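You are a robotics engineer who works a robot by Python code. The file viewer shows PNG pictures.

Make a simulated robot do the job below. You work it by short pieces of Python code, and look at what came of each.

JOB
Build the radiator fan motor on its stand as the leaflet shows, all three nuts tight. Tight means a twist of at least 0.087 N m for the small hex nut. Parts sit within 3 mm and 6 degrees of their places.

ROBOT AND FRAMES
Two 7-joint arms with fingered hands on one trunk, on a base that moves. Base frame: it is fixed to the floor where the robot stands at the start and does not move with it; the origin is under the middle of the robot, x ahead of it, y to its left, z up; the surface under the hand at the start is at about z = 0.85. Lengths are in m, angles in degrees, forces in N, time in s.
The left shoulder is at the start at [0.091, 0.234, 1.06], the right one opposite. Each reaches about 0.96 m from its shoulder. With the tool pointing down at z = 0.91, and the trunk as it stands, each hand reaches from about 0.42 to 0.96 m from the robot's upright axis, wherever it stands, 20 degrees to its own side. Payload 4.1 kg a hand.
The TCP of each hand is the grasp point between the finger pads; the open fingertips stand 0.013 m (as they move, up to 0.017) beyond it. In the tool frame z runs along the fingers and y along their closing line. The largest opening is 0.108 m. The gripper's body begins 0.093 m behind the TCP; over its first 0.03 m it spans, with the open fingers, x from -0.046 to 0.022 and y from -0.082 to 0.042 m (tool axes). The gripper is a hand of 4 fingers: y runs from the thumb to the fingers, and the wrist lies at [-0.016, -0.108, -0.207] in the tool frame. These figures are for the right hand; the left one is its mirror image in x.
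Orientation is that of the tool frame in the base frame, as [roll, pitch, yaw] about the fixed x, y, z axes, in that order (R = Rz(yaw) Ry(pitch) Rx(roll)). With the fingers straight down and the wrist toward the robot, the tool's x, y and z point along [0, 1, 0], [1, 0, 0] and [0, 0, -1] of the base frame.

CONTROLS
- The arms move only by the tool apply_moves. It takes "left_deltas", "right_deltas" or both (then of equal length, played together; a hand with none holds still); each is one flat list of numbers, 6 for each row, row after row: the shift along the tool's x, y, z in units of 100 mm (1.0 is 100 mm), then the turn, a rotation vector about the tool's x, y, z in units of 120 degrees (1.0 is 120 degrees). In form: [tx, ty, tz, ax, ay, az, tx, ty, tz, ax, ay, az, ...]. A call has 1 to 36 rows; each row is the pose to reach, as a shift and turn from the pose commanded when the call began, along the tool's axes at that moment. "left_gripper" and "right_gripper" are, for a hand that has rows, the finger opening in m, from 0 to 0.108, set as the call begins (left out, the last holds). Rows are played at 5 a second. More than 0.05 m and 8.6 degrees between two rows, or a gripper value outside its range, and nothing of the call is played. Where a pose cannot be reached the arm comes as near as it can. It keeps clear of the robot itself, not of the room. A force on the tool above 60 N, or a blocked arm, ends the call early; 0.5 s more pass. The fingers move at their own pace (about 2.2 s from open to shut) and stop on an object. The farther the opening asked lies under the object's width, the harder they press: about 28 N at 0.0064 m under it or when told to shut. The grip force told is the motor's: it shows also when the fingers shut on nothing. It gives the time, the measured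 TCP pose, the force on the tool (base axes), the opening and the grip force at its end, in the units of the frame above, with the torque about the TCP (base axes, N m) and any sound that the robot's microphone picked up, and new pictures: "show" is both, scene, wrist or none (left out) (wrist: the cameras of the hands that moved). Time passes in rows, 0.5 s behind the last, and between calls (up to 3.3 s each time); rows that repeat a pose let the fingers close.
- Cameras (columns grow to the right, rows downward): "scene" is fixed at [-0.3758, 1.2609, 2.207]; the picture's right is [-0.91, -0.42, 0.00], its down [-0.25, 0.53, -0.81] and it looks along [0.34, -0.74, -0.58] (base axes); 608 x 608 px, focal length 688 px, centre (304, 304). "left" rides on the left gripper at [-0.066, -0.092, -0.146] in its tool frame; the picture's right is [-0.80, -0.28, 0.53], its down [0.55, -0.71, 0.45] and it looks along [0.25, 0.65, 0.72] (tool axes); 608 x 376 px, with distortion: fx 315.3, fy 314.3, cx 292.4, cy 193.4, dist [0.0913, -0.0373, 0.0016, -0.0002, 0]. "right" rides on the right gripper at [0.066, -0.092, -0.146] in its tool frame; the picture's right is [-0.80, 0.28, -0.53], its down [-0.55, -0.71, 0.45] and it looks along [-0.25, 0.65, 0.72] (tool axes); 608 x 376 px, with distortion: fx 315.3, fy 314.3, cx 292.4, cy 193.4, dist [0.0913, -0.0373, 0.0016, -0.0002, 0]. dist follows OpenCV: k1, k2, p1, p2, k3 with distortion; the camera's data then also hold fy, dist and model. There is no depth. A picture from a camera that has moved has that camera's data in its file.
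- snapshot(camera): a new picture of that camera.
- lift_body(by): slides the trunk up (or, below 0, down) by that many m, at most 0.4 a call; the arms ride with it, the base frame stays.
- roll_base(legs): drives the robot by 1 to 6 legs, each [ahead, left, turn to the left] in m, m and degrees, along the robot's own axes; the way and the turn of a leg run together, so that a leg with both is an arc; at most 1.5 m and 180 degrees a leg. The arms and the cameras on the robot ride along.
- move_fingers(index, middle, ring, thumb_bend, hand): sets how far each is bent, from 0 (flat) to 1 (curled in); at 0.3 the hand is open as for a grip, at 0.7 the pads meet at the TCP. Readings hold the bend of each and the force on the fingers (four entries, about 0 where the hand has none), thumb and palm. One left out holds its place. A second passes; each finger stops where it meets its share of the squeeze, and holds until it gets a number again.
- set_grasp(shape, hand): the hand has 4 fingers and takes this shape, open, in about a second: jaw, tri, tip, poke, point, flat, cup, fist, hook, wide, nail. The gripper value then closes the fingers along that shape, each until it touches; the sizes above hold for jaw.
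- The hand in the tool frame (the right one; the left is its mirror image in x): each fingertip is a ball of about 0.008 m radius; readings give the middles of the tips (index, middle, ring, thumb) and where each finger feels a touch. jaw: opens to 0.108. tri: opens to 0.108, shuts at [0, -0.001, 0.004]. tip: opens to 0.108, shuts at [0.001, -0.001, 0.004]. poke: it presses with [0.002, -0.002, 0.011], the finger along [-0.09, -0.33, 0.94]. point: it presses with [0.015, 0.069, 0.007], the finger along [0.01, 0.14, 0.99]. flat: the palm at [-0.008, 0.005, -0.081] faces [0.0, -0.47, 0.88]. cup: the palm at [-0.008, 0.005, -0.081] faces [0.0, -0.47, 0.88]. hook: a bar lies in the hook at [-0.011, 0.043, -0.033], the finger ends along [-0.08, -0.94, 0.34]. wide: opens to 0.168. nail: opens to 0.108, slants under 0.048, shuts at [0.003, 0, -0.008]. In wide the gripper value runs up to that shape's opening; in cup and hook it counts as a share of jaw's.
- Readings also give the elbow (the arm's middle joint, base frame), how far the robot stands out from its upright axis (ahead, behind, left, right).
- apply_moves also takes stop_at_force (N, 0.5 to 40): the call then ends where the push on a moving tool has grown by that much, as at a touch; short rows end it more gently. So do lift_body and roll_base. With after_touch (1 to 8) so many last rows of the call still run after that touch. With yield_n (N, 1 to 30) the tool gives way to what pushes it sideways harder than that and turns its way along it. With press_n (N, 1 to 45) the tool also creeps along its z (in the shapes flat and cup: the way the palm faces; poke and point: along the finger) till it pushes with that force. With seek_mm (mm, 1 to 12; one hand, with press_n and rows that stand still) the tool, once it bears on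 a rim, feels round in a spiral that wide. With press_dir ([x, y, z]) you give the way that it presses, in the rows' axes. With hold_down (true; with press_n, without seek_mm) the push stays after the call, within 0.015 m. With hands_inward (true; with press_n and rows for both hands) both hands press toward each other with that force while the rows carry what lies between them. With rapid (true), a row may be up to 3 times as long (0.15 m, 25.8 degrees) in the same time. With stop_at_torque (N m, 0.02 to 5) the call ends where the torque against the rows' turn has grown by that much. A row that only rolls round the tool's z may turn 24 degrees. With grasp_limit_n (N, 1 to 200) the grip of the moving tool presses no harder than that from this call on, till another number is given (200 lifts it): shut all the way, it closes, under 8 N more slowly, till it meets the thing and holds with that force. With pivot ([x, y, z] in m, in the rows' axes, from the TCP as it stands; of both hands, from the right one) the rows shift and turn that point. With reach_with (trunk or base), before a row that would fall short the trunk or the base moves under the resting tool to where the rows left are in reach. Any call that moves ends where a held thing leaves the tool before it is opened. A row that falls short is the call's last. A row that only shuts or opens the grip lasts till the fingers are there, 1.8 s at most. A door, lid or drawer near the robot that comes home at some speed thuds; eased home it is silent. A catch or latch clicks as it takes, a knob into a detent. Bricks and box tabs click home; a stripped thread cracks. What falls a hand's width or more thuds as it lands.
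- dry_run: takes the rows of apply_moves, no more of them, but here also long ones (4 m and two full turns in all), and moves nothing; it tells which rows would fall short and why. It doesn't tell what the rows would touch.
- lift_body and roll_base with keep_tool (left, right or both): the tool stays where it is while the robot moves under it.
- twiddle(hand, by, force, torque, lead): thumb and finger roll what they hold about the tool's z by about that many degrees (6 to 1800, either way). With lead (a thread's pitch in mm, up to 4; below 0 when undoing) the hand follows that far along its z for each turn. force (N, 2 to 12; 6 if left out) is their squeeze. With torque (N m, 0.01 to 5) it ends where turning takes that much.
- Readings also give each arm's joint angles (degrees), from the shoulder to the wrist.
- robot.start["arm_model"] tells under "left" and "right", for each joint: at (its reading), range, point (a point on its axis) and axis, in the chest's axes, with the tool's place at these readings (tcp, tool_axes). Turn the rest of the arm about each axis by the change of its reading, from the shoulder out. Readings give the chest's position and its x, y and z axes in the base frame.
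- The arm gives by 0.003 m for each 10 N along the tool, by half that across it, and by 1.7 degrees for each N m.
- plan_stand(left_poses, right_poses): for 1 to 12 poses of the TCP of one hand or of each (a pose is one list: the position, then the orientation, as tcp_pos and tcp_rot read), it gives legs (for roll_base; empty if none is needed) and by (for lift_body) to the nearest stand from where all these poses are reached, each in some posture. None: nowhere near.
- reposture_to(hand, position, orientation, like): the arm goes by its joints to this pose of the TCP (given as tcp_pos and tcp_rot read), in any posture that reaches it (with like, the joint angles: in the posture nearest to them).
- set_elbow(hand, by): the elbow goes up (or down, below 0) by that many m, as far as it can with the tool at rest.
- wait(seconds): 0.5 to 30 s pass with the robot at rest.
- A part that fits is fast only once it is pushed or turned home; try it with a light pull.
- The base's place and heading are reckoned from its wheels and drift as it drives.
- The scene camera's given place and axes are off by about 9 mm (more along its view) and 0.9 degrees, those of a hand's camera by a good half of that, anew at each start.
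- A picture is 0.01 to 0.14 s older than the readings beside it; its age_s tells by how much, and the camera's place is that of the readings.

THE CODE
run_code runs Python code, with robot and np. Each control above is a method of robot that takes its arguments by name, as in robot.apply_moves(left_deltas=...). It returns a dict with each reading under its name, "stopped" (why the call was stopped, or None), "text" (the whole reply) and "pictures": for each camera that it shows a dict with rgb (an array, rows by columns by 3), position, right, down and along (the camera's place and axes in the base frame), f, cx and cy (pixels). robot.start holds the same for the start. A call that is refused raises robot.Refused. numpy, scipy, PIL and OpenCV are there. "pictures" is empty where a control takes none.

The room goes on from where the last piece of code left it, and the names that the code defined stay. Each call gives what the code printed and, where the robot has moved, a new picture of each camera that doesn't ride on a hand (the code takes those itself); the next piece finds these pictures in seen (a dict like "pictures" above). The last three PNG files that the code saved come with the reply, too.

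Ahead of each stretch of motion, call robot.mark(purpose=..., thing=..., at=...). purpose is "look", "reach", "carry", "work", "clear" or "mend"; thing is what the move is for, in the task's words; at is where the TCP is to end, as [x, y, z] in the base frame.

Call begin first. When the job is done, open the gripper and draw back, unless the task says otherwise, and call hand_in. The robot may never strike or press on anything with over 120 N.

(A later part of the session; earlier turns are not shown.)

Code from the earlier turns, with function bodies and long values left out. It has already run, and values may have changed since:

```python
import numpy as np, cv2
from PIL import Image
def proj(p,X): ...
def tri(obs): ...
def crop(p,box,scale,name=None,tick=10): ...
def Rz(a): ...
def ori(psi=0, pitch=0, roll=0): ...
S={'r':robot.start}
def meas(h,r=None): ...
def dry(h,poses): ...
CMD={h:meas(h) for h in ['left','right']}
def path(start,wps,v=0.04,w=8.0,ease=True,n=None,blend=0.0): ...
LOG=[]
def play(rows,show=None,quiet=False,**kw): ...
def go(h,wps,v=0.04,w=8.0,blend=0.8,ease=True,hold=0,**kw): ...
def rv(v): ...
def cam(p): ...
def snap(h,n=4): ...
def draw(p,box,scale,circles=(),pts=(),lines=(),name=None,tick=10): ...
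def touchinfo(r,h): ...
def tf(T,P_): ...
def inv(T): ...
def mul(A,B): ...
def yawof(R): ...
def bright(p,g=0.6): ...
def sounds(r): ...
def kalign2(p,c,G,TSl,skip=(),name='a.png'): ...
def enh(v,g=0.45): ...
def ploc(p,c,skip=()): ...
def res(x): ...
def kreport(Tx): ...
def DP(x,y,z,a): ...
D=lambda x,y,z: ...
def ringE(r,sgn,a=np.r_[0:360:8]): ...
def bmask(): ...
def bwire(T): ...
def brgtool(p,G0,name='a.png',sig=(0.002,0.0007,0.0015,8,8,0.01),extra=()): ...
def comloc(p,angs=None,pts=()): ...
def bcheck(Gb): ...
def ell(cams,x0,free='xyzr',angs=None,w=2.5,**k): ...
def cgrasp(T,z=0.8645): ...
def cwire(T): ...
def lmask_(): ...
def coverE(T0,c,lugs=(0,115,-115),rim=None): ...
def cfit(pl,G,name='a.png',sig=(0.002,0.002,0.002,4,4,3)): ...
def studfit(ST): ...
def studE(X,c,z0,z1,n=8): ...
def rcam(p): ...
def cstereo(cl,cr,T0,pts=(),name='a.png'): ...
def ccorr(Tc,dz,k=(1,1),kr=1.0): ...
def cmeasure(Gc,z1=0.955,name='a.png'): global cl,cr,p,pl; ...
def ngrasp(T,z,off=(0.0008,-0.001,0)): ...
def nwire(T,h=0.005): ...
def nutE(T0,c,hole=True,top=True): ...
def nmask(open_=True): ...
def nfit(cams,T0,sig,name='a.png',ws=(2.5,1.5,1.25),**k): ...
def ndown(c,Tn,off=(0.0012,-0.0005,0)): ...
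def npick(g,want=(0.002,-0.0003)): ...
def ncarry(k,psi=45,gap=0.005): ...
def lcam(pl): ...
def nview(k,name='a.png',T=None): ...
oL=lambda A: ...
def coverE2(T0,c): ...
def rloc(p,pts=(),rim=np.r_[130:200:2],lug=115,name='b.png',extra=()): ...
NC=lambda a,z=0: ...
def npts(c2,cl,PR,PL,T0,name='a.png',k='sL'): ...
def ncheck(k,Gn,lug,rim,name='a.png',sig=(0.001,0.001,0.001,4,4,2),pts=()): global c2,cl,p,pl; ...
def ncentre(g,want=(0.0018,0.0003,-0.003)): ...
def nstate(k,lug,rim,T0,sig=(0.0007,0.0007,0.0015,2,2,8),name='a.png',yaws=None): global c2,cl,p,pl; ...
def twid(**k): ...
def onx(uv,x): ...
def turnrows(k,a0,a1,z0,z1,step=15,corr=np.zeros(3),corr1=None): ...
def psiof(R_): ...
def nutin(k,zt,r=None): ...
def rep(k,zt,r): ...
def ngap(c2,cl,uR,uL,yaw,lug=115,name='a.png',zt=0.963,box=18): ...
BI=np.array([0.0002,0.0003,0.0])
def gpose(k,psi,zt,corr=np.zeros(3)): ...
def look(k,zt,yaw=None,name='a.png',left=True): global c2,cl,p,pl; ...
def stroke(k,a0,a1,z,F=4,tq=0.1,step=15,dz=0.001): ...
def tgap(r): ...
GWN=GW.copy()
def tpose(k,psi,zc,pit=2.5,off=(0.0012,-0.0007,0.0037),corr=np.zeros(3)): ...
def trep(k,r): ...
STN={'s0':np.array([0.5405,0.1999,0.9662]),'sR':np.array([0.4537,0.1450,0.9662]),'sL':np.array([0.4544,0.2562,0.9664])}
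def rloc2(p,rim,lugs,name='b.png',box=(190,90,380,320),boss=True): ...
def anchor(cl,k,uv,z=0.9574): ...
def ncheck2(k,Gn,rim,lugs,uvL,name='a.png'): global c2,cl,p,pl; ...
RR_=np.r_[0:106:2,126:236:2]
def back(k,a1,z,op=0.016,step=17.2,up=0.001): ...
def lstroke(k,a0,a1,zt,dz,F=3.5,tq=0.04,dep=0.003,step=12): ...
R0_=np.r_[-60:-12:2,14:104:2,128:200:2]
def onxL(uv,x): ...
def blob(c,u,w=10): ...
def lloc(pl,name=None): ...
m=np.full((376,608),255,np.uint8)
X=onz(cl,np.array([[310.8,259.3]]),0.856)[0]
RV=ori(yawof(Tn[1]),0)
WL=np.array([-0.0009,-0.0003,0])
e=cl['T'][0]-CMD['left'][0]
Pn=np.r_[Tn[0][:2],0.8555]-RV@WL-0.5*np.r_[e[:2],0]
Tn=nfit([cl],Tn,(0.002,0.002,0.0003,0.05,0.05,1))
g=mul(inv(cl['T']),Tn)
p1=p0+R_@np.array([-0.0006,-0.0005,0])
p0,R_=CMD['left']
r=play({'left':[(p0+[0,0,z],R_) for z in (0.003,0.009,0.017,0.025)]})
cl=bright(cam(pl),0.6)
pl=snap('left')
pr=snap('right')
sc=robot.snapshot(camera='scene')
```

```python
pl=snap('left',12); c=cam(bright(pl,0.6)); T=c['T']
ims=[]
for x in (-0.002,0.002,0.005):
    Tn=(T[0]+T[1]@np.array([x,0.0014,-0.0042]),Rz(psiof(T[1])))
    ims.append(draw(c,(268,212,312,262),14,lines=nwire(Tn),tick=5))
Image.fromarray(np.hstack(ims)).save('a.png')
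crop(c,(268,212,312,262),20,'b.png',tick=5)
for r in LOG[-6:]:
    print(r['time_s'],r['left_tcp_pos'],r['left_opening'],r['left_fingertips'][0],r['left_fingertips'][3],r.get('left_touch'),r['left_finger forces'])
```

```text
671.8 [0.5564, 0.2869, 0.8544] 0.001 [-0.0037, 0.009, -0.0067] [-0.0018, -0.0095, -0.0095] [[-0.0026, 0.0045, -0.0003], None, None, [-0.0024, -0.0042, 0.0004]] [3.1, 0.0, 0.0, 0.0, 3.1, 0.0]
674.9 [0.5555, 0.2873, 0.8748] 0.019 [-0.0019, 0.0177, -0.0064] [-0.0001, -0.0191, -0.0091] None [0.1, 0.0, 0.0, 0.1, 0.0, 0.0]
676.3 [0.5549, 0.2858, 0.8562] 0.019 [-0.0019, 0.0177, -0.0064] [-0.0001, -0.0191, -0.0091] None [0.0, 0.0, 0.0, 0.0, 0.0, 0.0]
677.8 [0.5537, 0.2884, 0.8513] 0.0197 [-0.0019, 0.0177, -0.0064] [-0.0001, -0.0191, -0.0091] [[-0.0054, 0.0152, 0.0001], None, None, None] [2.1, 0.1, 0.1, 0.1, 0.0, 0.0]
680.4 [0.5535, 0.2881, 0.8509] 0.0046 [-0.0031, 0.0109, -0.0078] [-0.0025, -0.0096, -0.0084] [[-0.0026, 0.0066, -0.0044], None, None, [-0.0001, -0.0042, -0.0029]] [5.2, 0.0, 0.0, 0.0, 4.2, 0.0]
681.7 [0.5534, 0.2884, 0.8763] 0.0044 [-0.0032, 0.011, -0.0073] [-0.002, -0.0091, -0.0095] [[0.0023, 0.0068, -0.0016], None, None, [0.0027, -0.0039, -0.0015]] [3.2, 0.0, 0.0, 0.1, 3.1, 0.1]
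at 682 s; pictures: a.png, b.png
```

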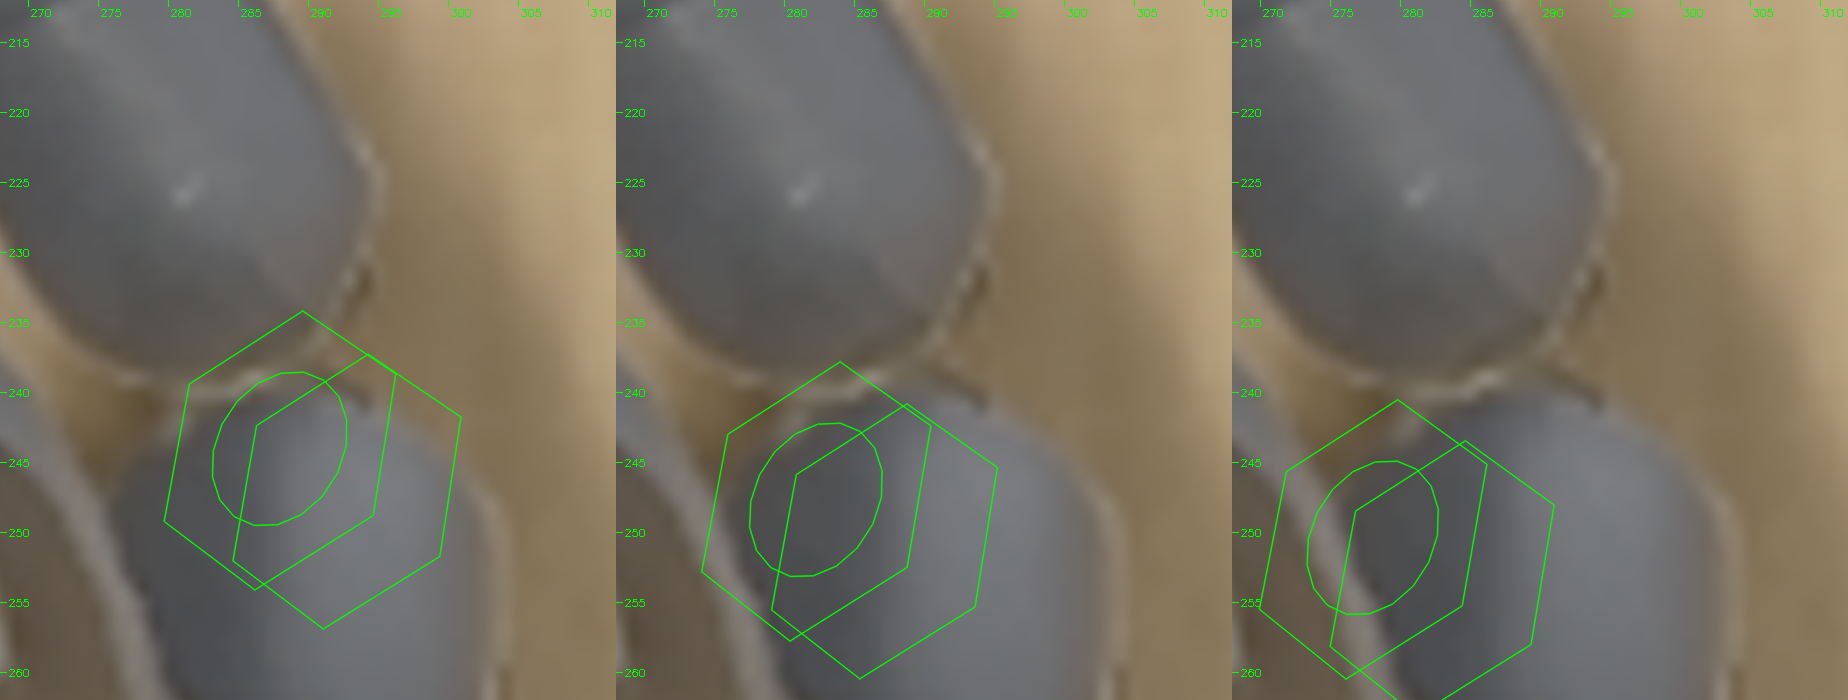

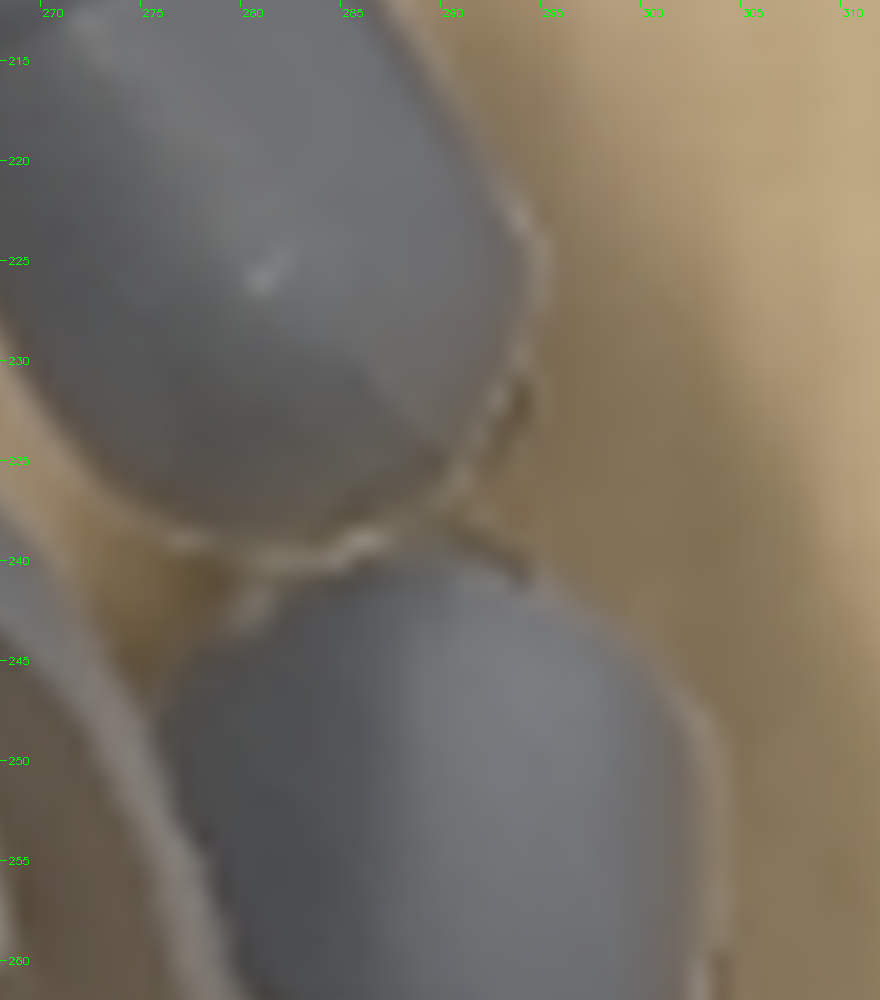

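```python
robot.mark(purpose='carry',thing='third hex nut',at=[0.540,0.200,0.970])
r=go('left',[(np.array([0.5535,0.286,0.93]),ori(-70)),(np.array([0.551,0.268,0.980]),ori(-62))],v=0.025,w=4)
print(r['left_opening'],r.get('left_touch'),r['left_finger forces'],r['left_fingertips']); sounds(r)
pr=snap('right',12); pl=snap('left',12)
c=cam(bright(pr,0.6)); u=proj(c,meas('left')[0])[0].round().astype(int); print(u)
a=crop(c,(u[0]-25,u[1]-25,u[0]+25,u[1]+25),18,None,tick=5); b=crop(cam(bright(pl,0.6)),(265,212,315,262),18,None,tick=5)
Image.fromarray(np.hstack([a,b])).save('a.png')
```

```text
t=683.3 stopped=None
 left p=[0.5508, 0.2683, 0.9787] rpy=[-179.7, 0.1, 28.0] psi=-62.0 F=[-0.1, 0.2, -0.2] T=[-0.03, -0.01, -0.01] open=0.0044 gf=4.0 elbow=[0.1941, 0.5007, 1.183] q=[91.9, 90.2, -77.9, 108.4, 125.2, -59.3, -28.1]
  left_touch: [[0.0015, 0.0065, -0.0012], None, None, [0.0028, -0.0029, -0.0007]]
  left joints allow a turn about the tool's z of: [150.0, -180.0]
  meas-cmd left [-0.2  0.3 -1.3] [ 0.22  0.23 -0.  ]
0.0044 [[0.0015, 0.0065, -0.0012], None, None, [0.0028, -0.0029, -0.0007]] [3.6, 0.0, 0.1, 0.1, 3.6, 0.0] [[-0.0031, 0.0119, -0.0082], [0.0096, -0.0021, -0.0591], [0.027, -0.0073, -0.0665], [-0.002, -0.0091, -0.0095]]
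[266  74]
at 683 s; pictures: scene, a.png
```

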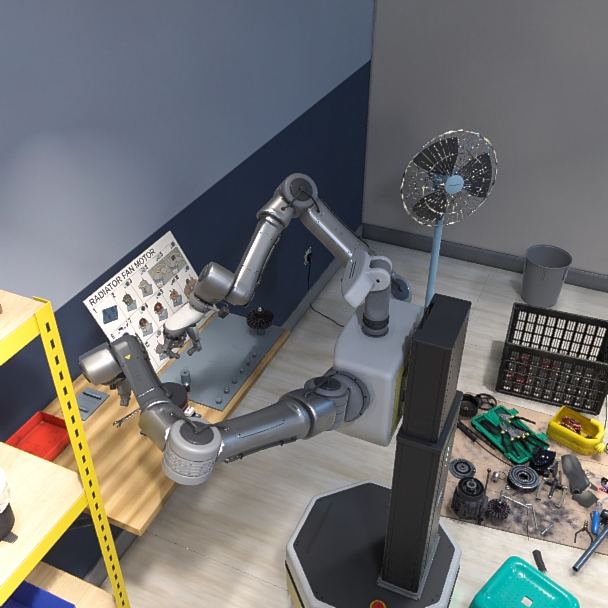

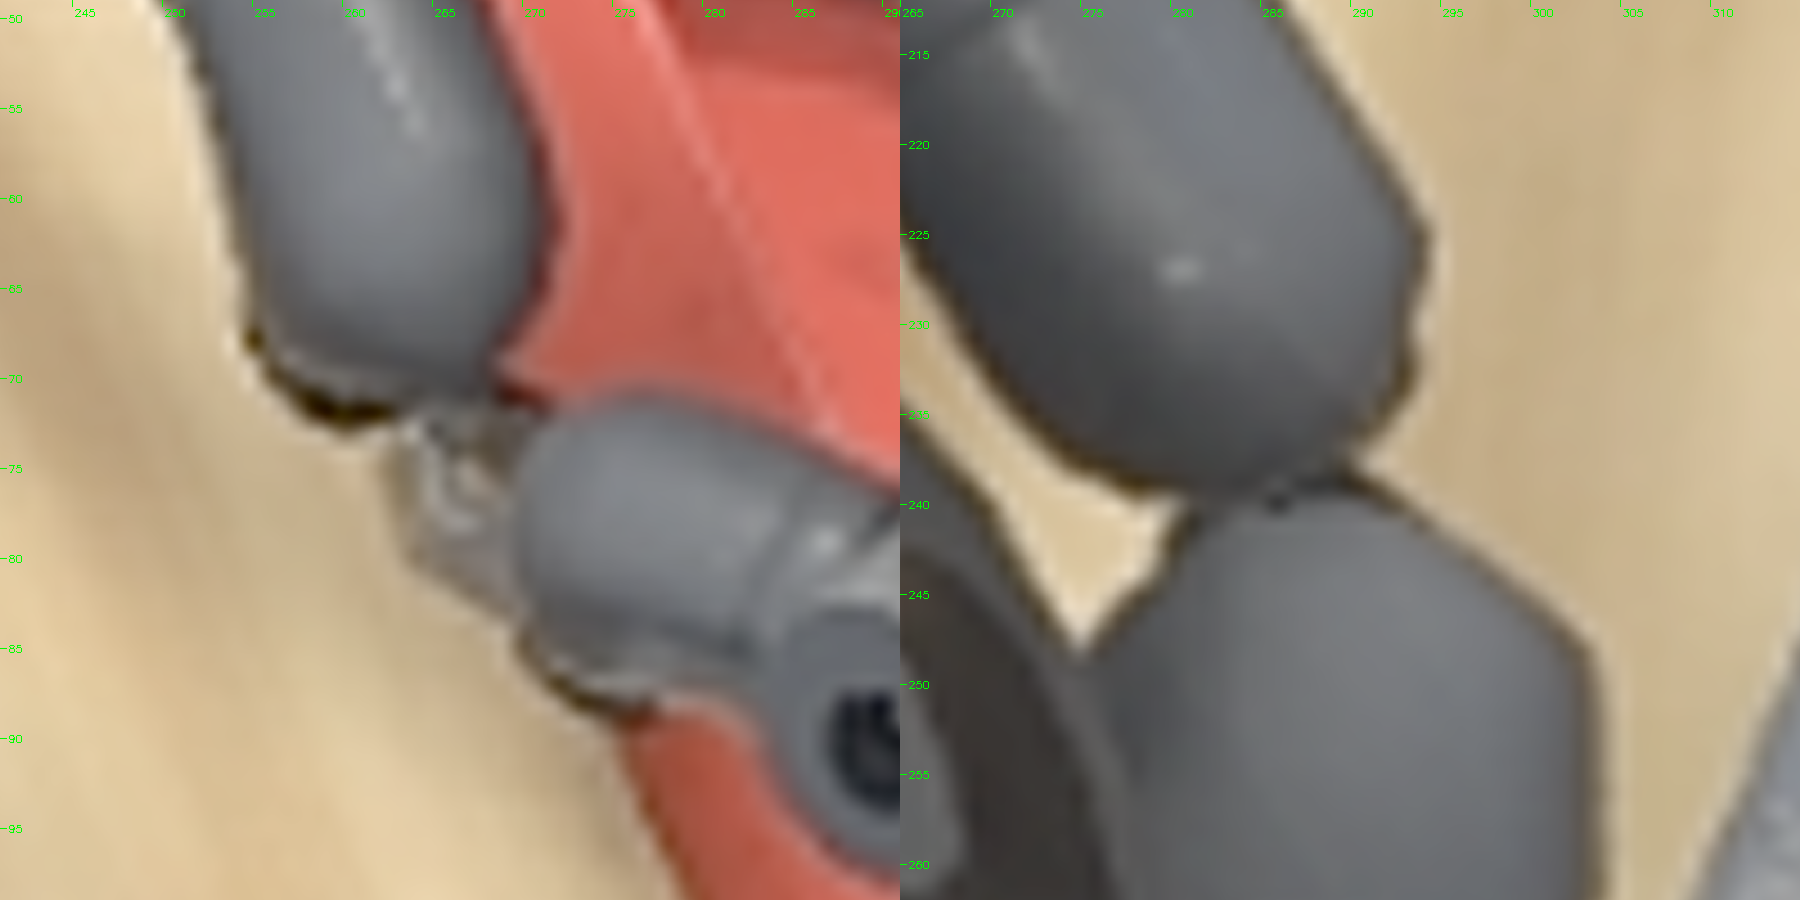

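```python
c2=rloc2(pr,R0_,[0,115,-115]); cl_=lloc(pl); TL=cl_['T']; print(TL[0],meas('left')[0])
ims=[]
for x,z in ((0.002,-0.0042),(0.002,-0.002),(0.0,-0.002)):
    Tn=(TL[0]+TL[1]@np.array([x,0.0018,z]),Rz(psiof(TL[1])))
    tips=[tuple(tf(TL,np.array(S['r']['left_fingertips'][i]))[0]) for i in (0,3)]
    ims.append(draw(c2,(250,58,285,95),18,lines=nwire(Tn),pts=[np.array(t) for t in tips],tick=5))
Image.fromarray(np.hstack(ims)).save('a.png')
```

```text
localize d [ 0.1  2.4 -0.9] [ 0.   -0.15 -0.28] res []
localize d [ 0.1  0.2 -0.4] [-0.03 -0.19 -0.01] res [[0.2, 0.2]]
[0.55052798 0.26876341 0.97810167] [0.5508 0.2683 0.9787]
at 683 s; pictures: b.png, a.png
```

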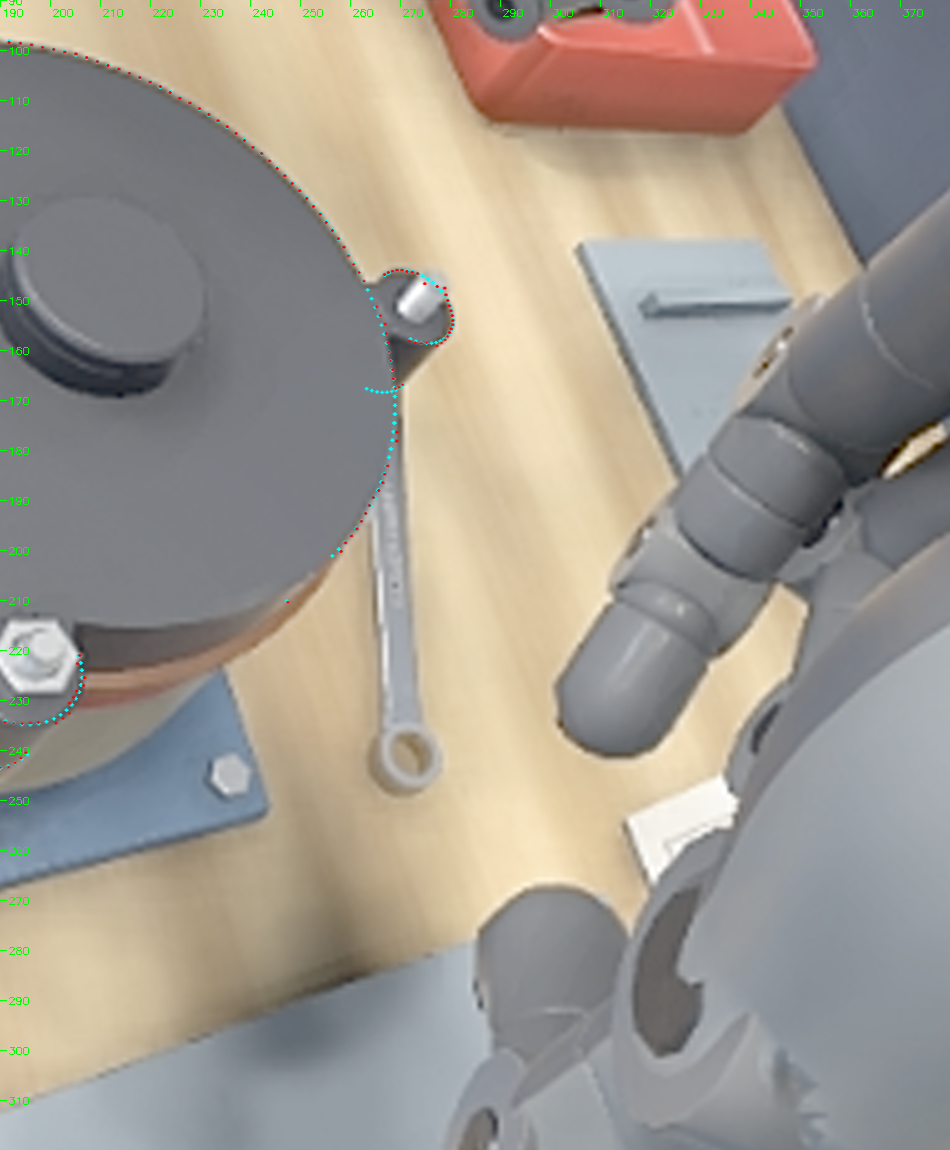

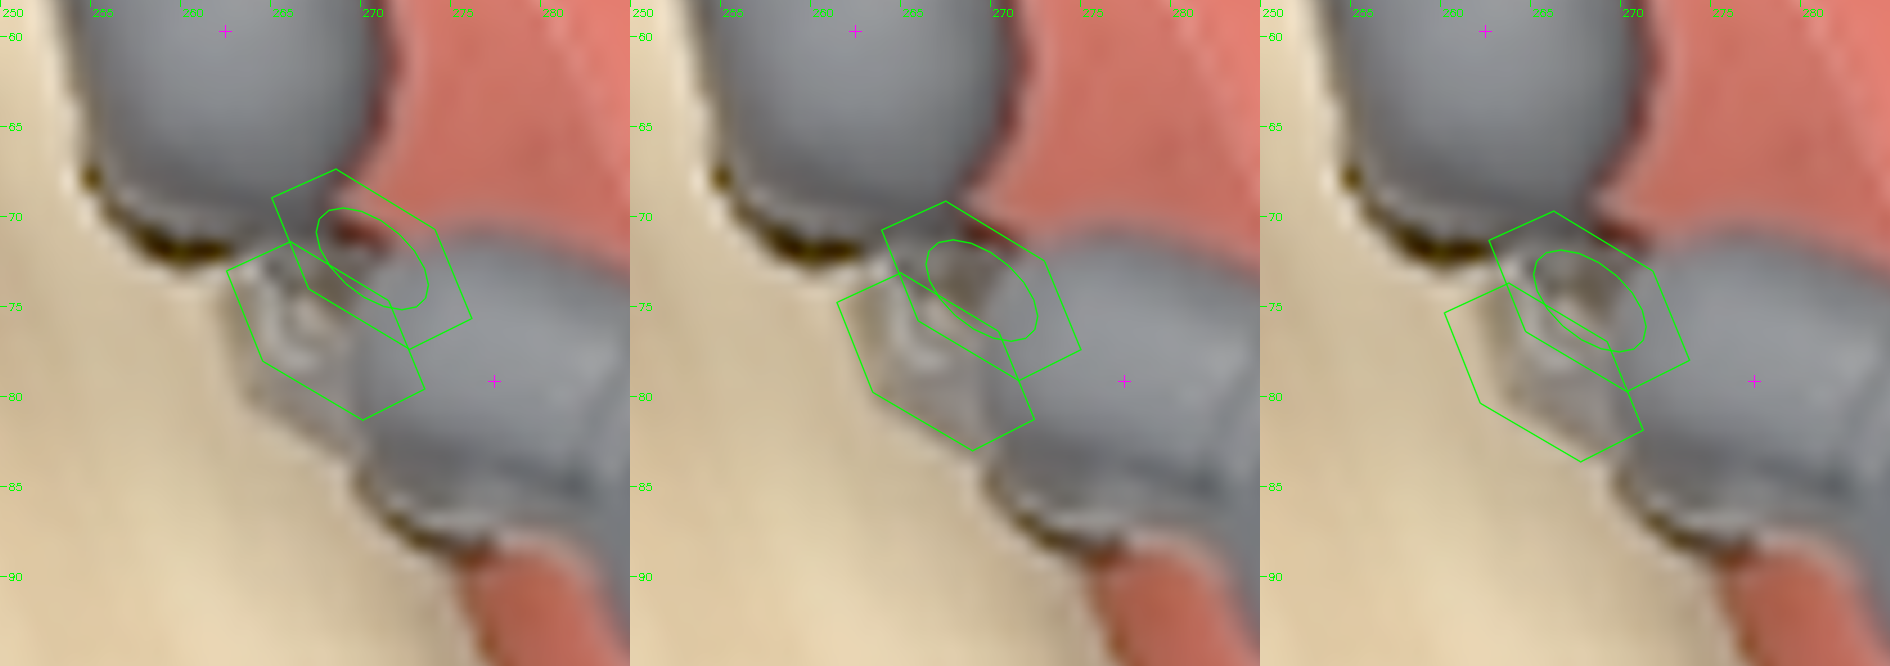

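```python
R_=ori(-74); N3=np.array([0.5128,0.2100,0.9574])
P=N3-R_@np.array([0.002,0.0018,0])+[0,0,0.0075]
wps=[(np.array([0.520,0.222,0.977]),ori(-72)),(P,R_)]
ps=path(CMD['left'],wps,0.025,4,True,blend=0.6); print(len(ps),dry('left',ps))
for psi in (30,45,60,90,105,120,135,150,165): print(psi,dry('right',[(np.array([0.54,0.2,1.05]),ori(psi))])[:150])
```

```text
5 every row is in reach
left fingertips at the last pose, as now bent (base frame): [[0.51, 0.199, 0.972], [0.518, 0.215, 1.023], [0.534, 0.224, 1.031], [0.506, 0.218, 0.973]]
30 every row is in reach
right fingertips at the last pose, as now bent (base frame): [[0.556, 0.211, 1.055], [0.544, 0.19, 1.099], [0.549, 0.173, 1.108]
45 every row is in reach
right fingertips at the last pose, as now bent (base frame): [[0.553, 0.214, 1.055], [0.546, 0.191, 1.099], [0.556, 0.176, 1.108
60 every row is in reach
right fingertips at the last pose, as now bent (base frame): [[0.549, 0.216, 1.055], [0.549, 0.192, 1.099], [0.562, 0.18, 1.108]
90 every row is in reach
right fingertips at the last pose, as now bent (base frame): [[0.54, 0.218, 1.055], [0.552, 0.197, 1.099], [0.569, 0.193, 1.108]
105 every row is in reach
right fingertips at the last pose, as now bent (base frame): [[0.536, 0.217, 1.055], [0.553, 0.199, 1.099], [0.57, 0.2, 1.108], 
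120 every row is in reach
right fingertips at the last pose, as now bent (base frame): [[0.532, 0.214, 1.055], [0.553, 0.202, 1.099], [0.57, 0.207, 1.108]
135 right hand would fall short: row 1 (row 1: the arm is stretched; short by 0.01 m and 7.0 degrees; the last pose is in reach with the trunk moved by 0.
150 right hand would fall short: row 1 (row 1: the arm is stretched; short by 0.02 m and 16.0 degrees; no clear posture reaches the last pose from here; i
165 right hand would fall short: row 1 (row 1: the arm is stretched; short by 0.029 m and 27.0 degrees; no clear posture reaches the last pose from here;
at 683 s; pictures: scene
```

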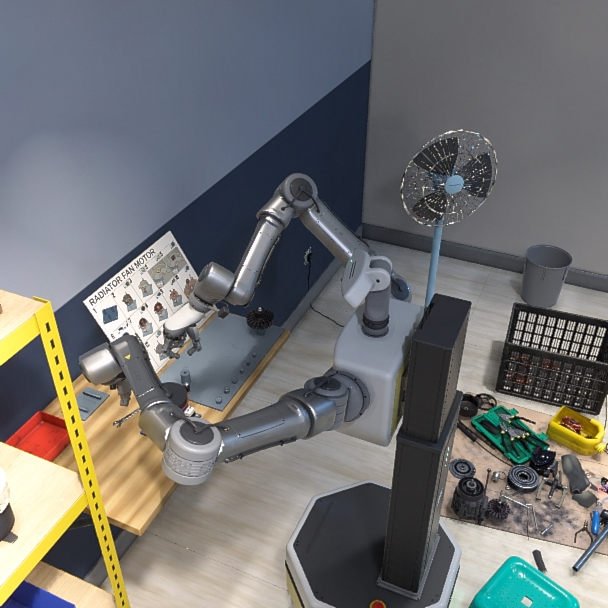

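```python
robot.mark(purpose='mend',thing='third hex nut (tilted in the pinch)',at=[float(v) for v in N3])
r=play({'left':ps}); sounds(r); print(r['left_opening'],r['left_fingertips'])
r=play({'left':[CMD['left']]*5},press_n=2); sounds(r); print(r['left_opening'],r['left_fingertips'],r['left_finger forces'])
pr=snap('right',12); pl=snap('left',12)
c=cam(bright(pr,0.6)); u=proj(c,meas('left')[0])[0].round().astype(int); print(u)
a=crop(c,(u[0]-25,u[1]-25,u[0]+25,u[1]+25),18,None,tick=5); b=crop(cam(bright(pl,0.6)),(265,212,315,262),18,None,tick=5)
Image.fromarray(np.hstack([a,b])).save('a.png')
```

```text
t=684.8 stopped=None
 left p=[0.5113, 0.2104, 0.9636] rpy=[-179.7, -0.4, 16.4] psi=-73.6 F=[0.2, 0.8, 0.5] T=[-0.03, 0.01, 0.02] open=0.0044 gf=4.3 elbow=[0.2003, 0.4969, 1.1817] q=[90.6, 89.1, -75.5, 117.0, 126.7, -58.2, -31.4]
  left_touch: [[0.002, 0.0068, -0.0016], None, None, [0.0027, -0.0031, -0.0014]]
  left joints allow a turn about the tool's z of: [150.0, -140.0]
  meas-cmd left [ 0.9 -0.8 -1.3] [ 0.4 -0.3  0.4]
0.0044 [[-0.0031, 0.0119, -0.0082], [0.0096, -0.0021, -0.0591], [0.027, -0.0073, -0.0665], [-0.002, -0.0091, -0.0095]]
  CMD reset to measured
t=686.2 stopped=None
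 left p=[0.511, 0.2108, 0.9598] rpy=[-179.7, -0.3, 16.4] psi=-73.6 F=[-1.0, -0.9, 1.7] T=[0.0, -0.02, 0.02] open=0.0039 gf=3.5 elbow=[0.1997, 0.4953, 1.1779] q=[90.2, 89.0, -75.6, 117.1, 126.5, -57.8, -31.4]
  left_mean force: [0.19, 0.39, 0.59]
  left_touch: [[0.0007, 0.0052, -0.0021], None, None, [0.002, -0.004, -0.0022]]
  right_mean force: [-0.18, -0.13, 0.22]
  left joints allow a turn about the tool's z of: [150.0, -130.0]
  meas-cmd left [0. 0. 0.] [0. 0. 0.]
0.0039 [[-0.0031, 0.0106, -0.0086], [0.0096, -0.0021, -0.0591], [0.0263, -0.0054, -0.0692], [-0.002, -0.0095, -0.009]] [4.5, 0.1, 0.1, 0.1, 4.4, 0.0]
[240 138]
at 686 s; pictures: scene, a.png
```

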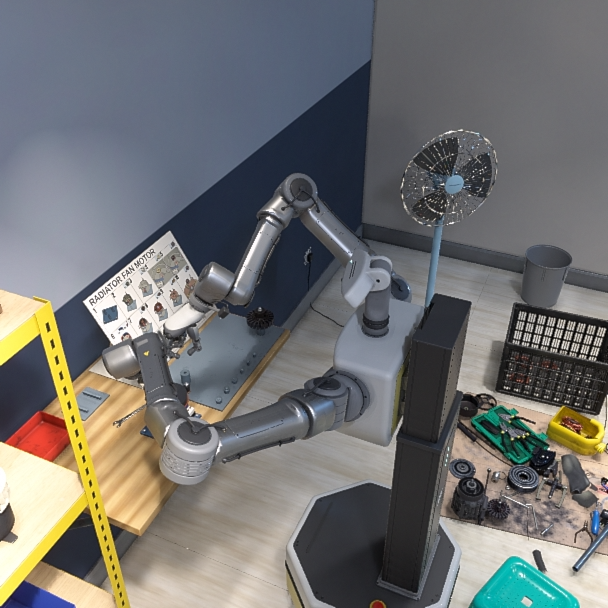

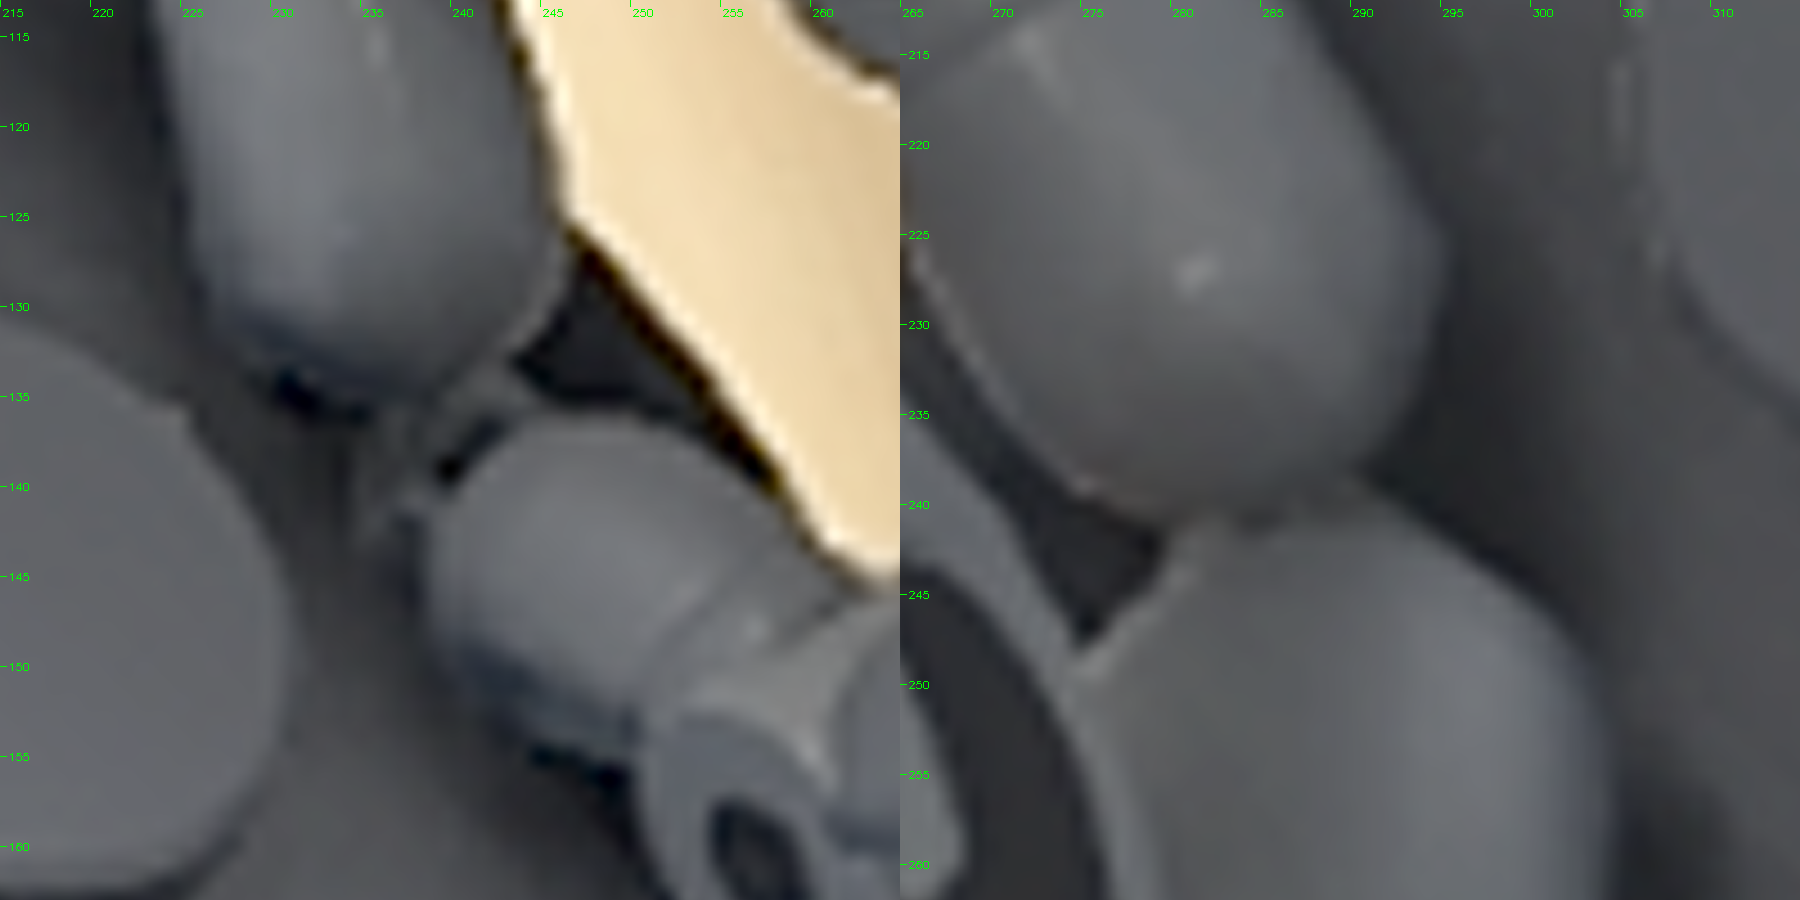

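```python
LPARK=(np.array([0.475,0.335,1.012]),ori(-23))
p0,Rr=CMD['left']
ps=[(p0,Rr),(p0+[0,0,0.0005],Rr),(p0+[0,0,0.003],Rr)]+path((p0+[0,0,0.003],Rr),[(p0+[0,0.004,0.03],ori(-70)),LPARK],0.03,8,True,blend=0.6)
print(len(ps),dry('left',ps)[:80])
robot.mark(purpose='clear',thing='third hex nut',at=[float(v) for v in LPARK[0]])
r=play({'left':ps},left_gripper=0.02); sounds(r)
pr=snap('right',12); pl=snap('left',12)
Image.fromarray(np.vstack([bright(pl,0.6)['rgb'],bright(pr,0.6)['rgb']])).resize((1216,1504),Image.LANCZOS).save('a.png')
```

```text
11 every row is in reach
left fingertips at the last pose, as now bent (base frame)
t=689.9 stopped=None
 left p=[0.4761, 0.3369, 1.012] rpy=[-180.0, 0.6, 66.8] psi=-23.2 F=[-0.3, 1.3, -0.1] T=[0.0, 0.0, 0.01] open=0.0191 gf=0.1 elbow=[0.0632, 0.5243, 1.1858] q=[91.0, 109.9, -75.4, 128.5, 102.7, -55.9, 18.8]
  left joints allow a turn about the tool's z of: [190.0, -160.0]
  meas-cmd left [1.1 1.9 0. ] [-0.55  0.24 -0.2 ]
at 690 s; pictures: scene, a.png
```

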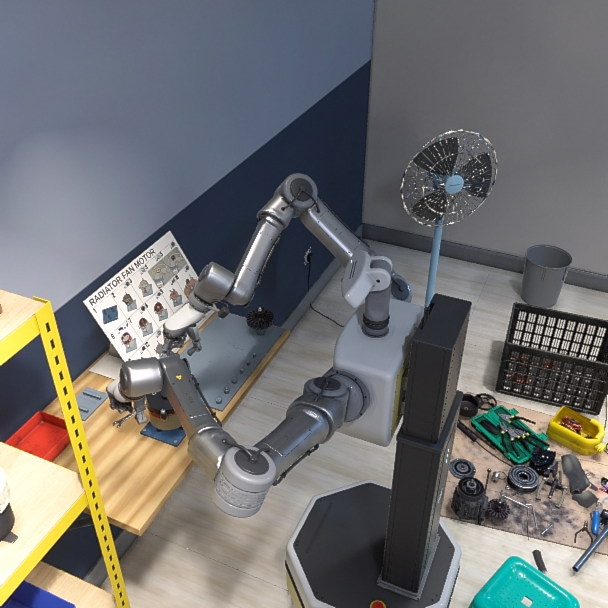

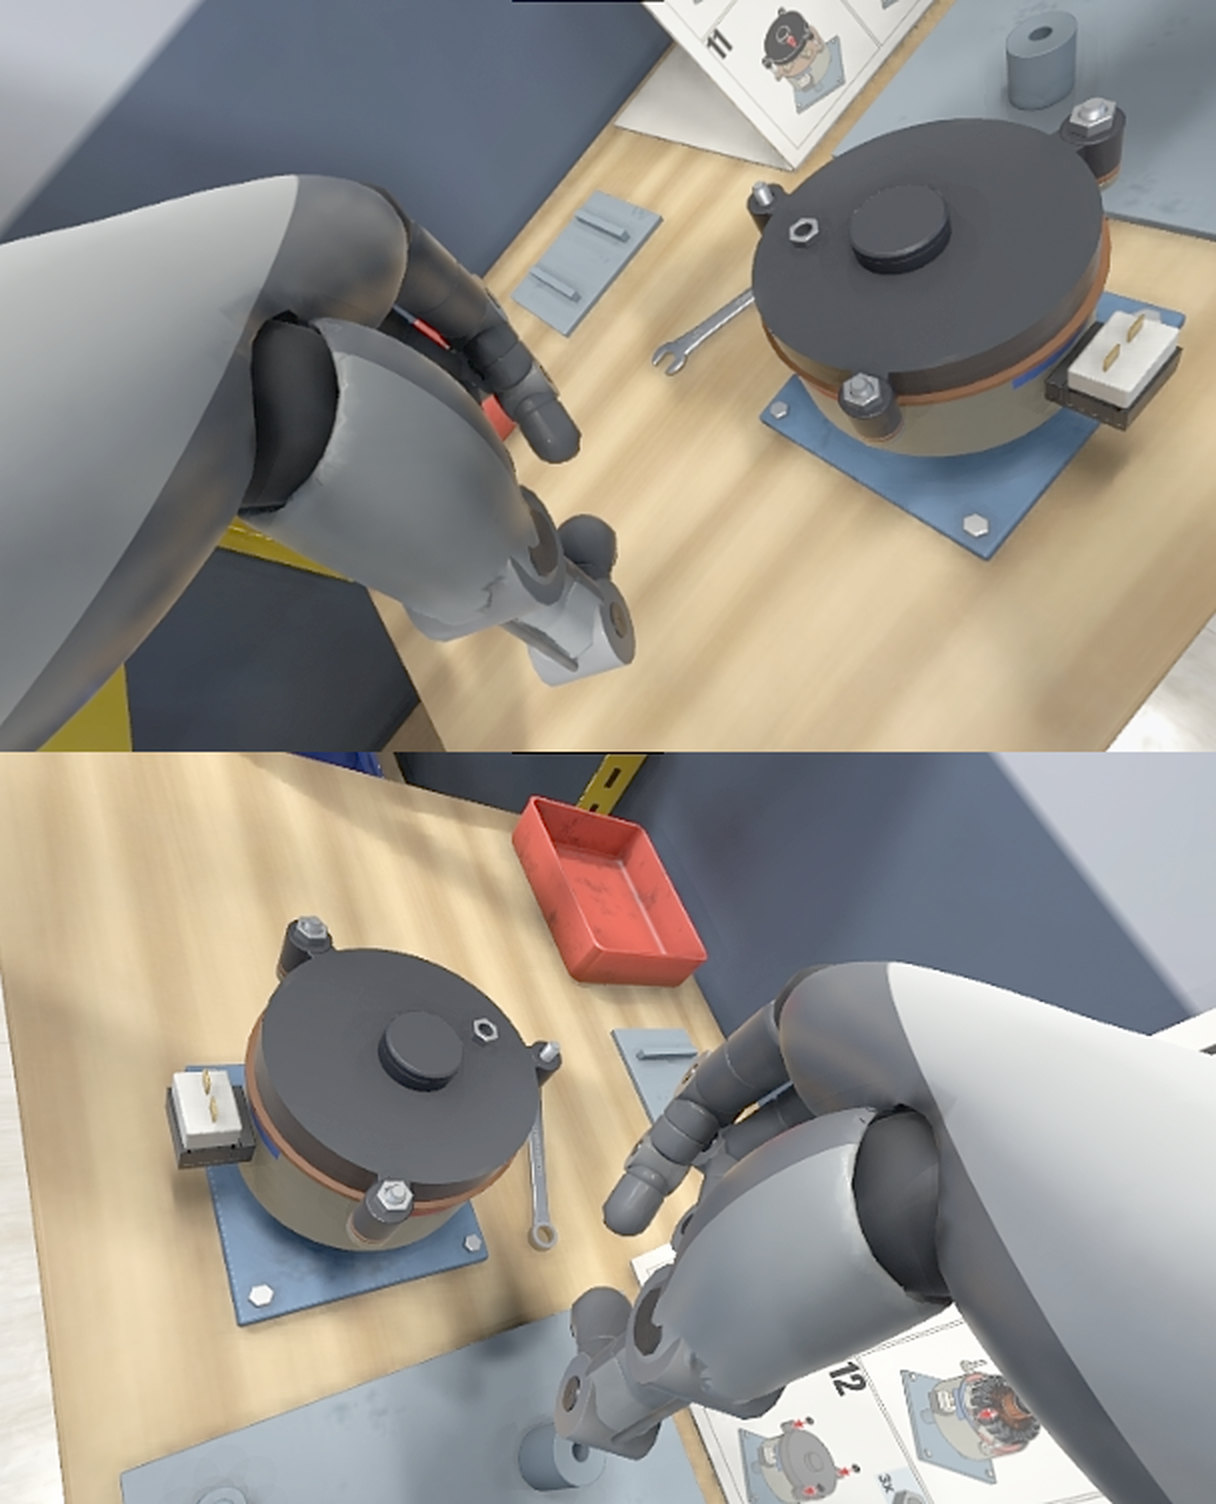

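```python
c2=rloc2(pr,R0_,[0,115,-115],name=None); cl_=lloc(pl,name='b.png'); P_SPL,P_SPR=pl,pr; C_SPL,C_SPR=cl_,c2
X=tri([(c2,(242.8,138.8)),(cl_,(402,115.8))]); print(X)
T0=(np.array([0.5128,0.2105,0.9624]),Rz(45))
T=nfit([c2,cl_],T0,(0.002,0.002,0.0003,0.5,0.5,15),ws=(3,2,1.5))
print([proj(q,STN['s0'])[0].round(1) for q in (c2,cl_)])
```

```text
localize d [ 0.1  2.4 -0.9] [ 0.01 -0.21 -0.27] res []
localize d [-0.3 -0.2 -1.8] [-0.09 -0.24  0.12] res [[2.9, -1.9]]
(array([0.51185384, 0.21097963, 0.96096839]), [array([-0.6,  0.3]), array([-0.6, -0.4])])
pose [0.5116 0.2109 0.9621] yaw 42.68 zaxis [-0.29  0.07] n 98 med px 0.16 sd [0.08 0.06 0.09] [0.47 0.46 2.06]
[array([276.9, 146. ]), array([379.9,  91.7])]
at 690 s; pictures: b.png, a.png
```

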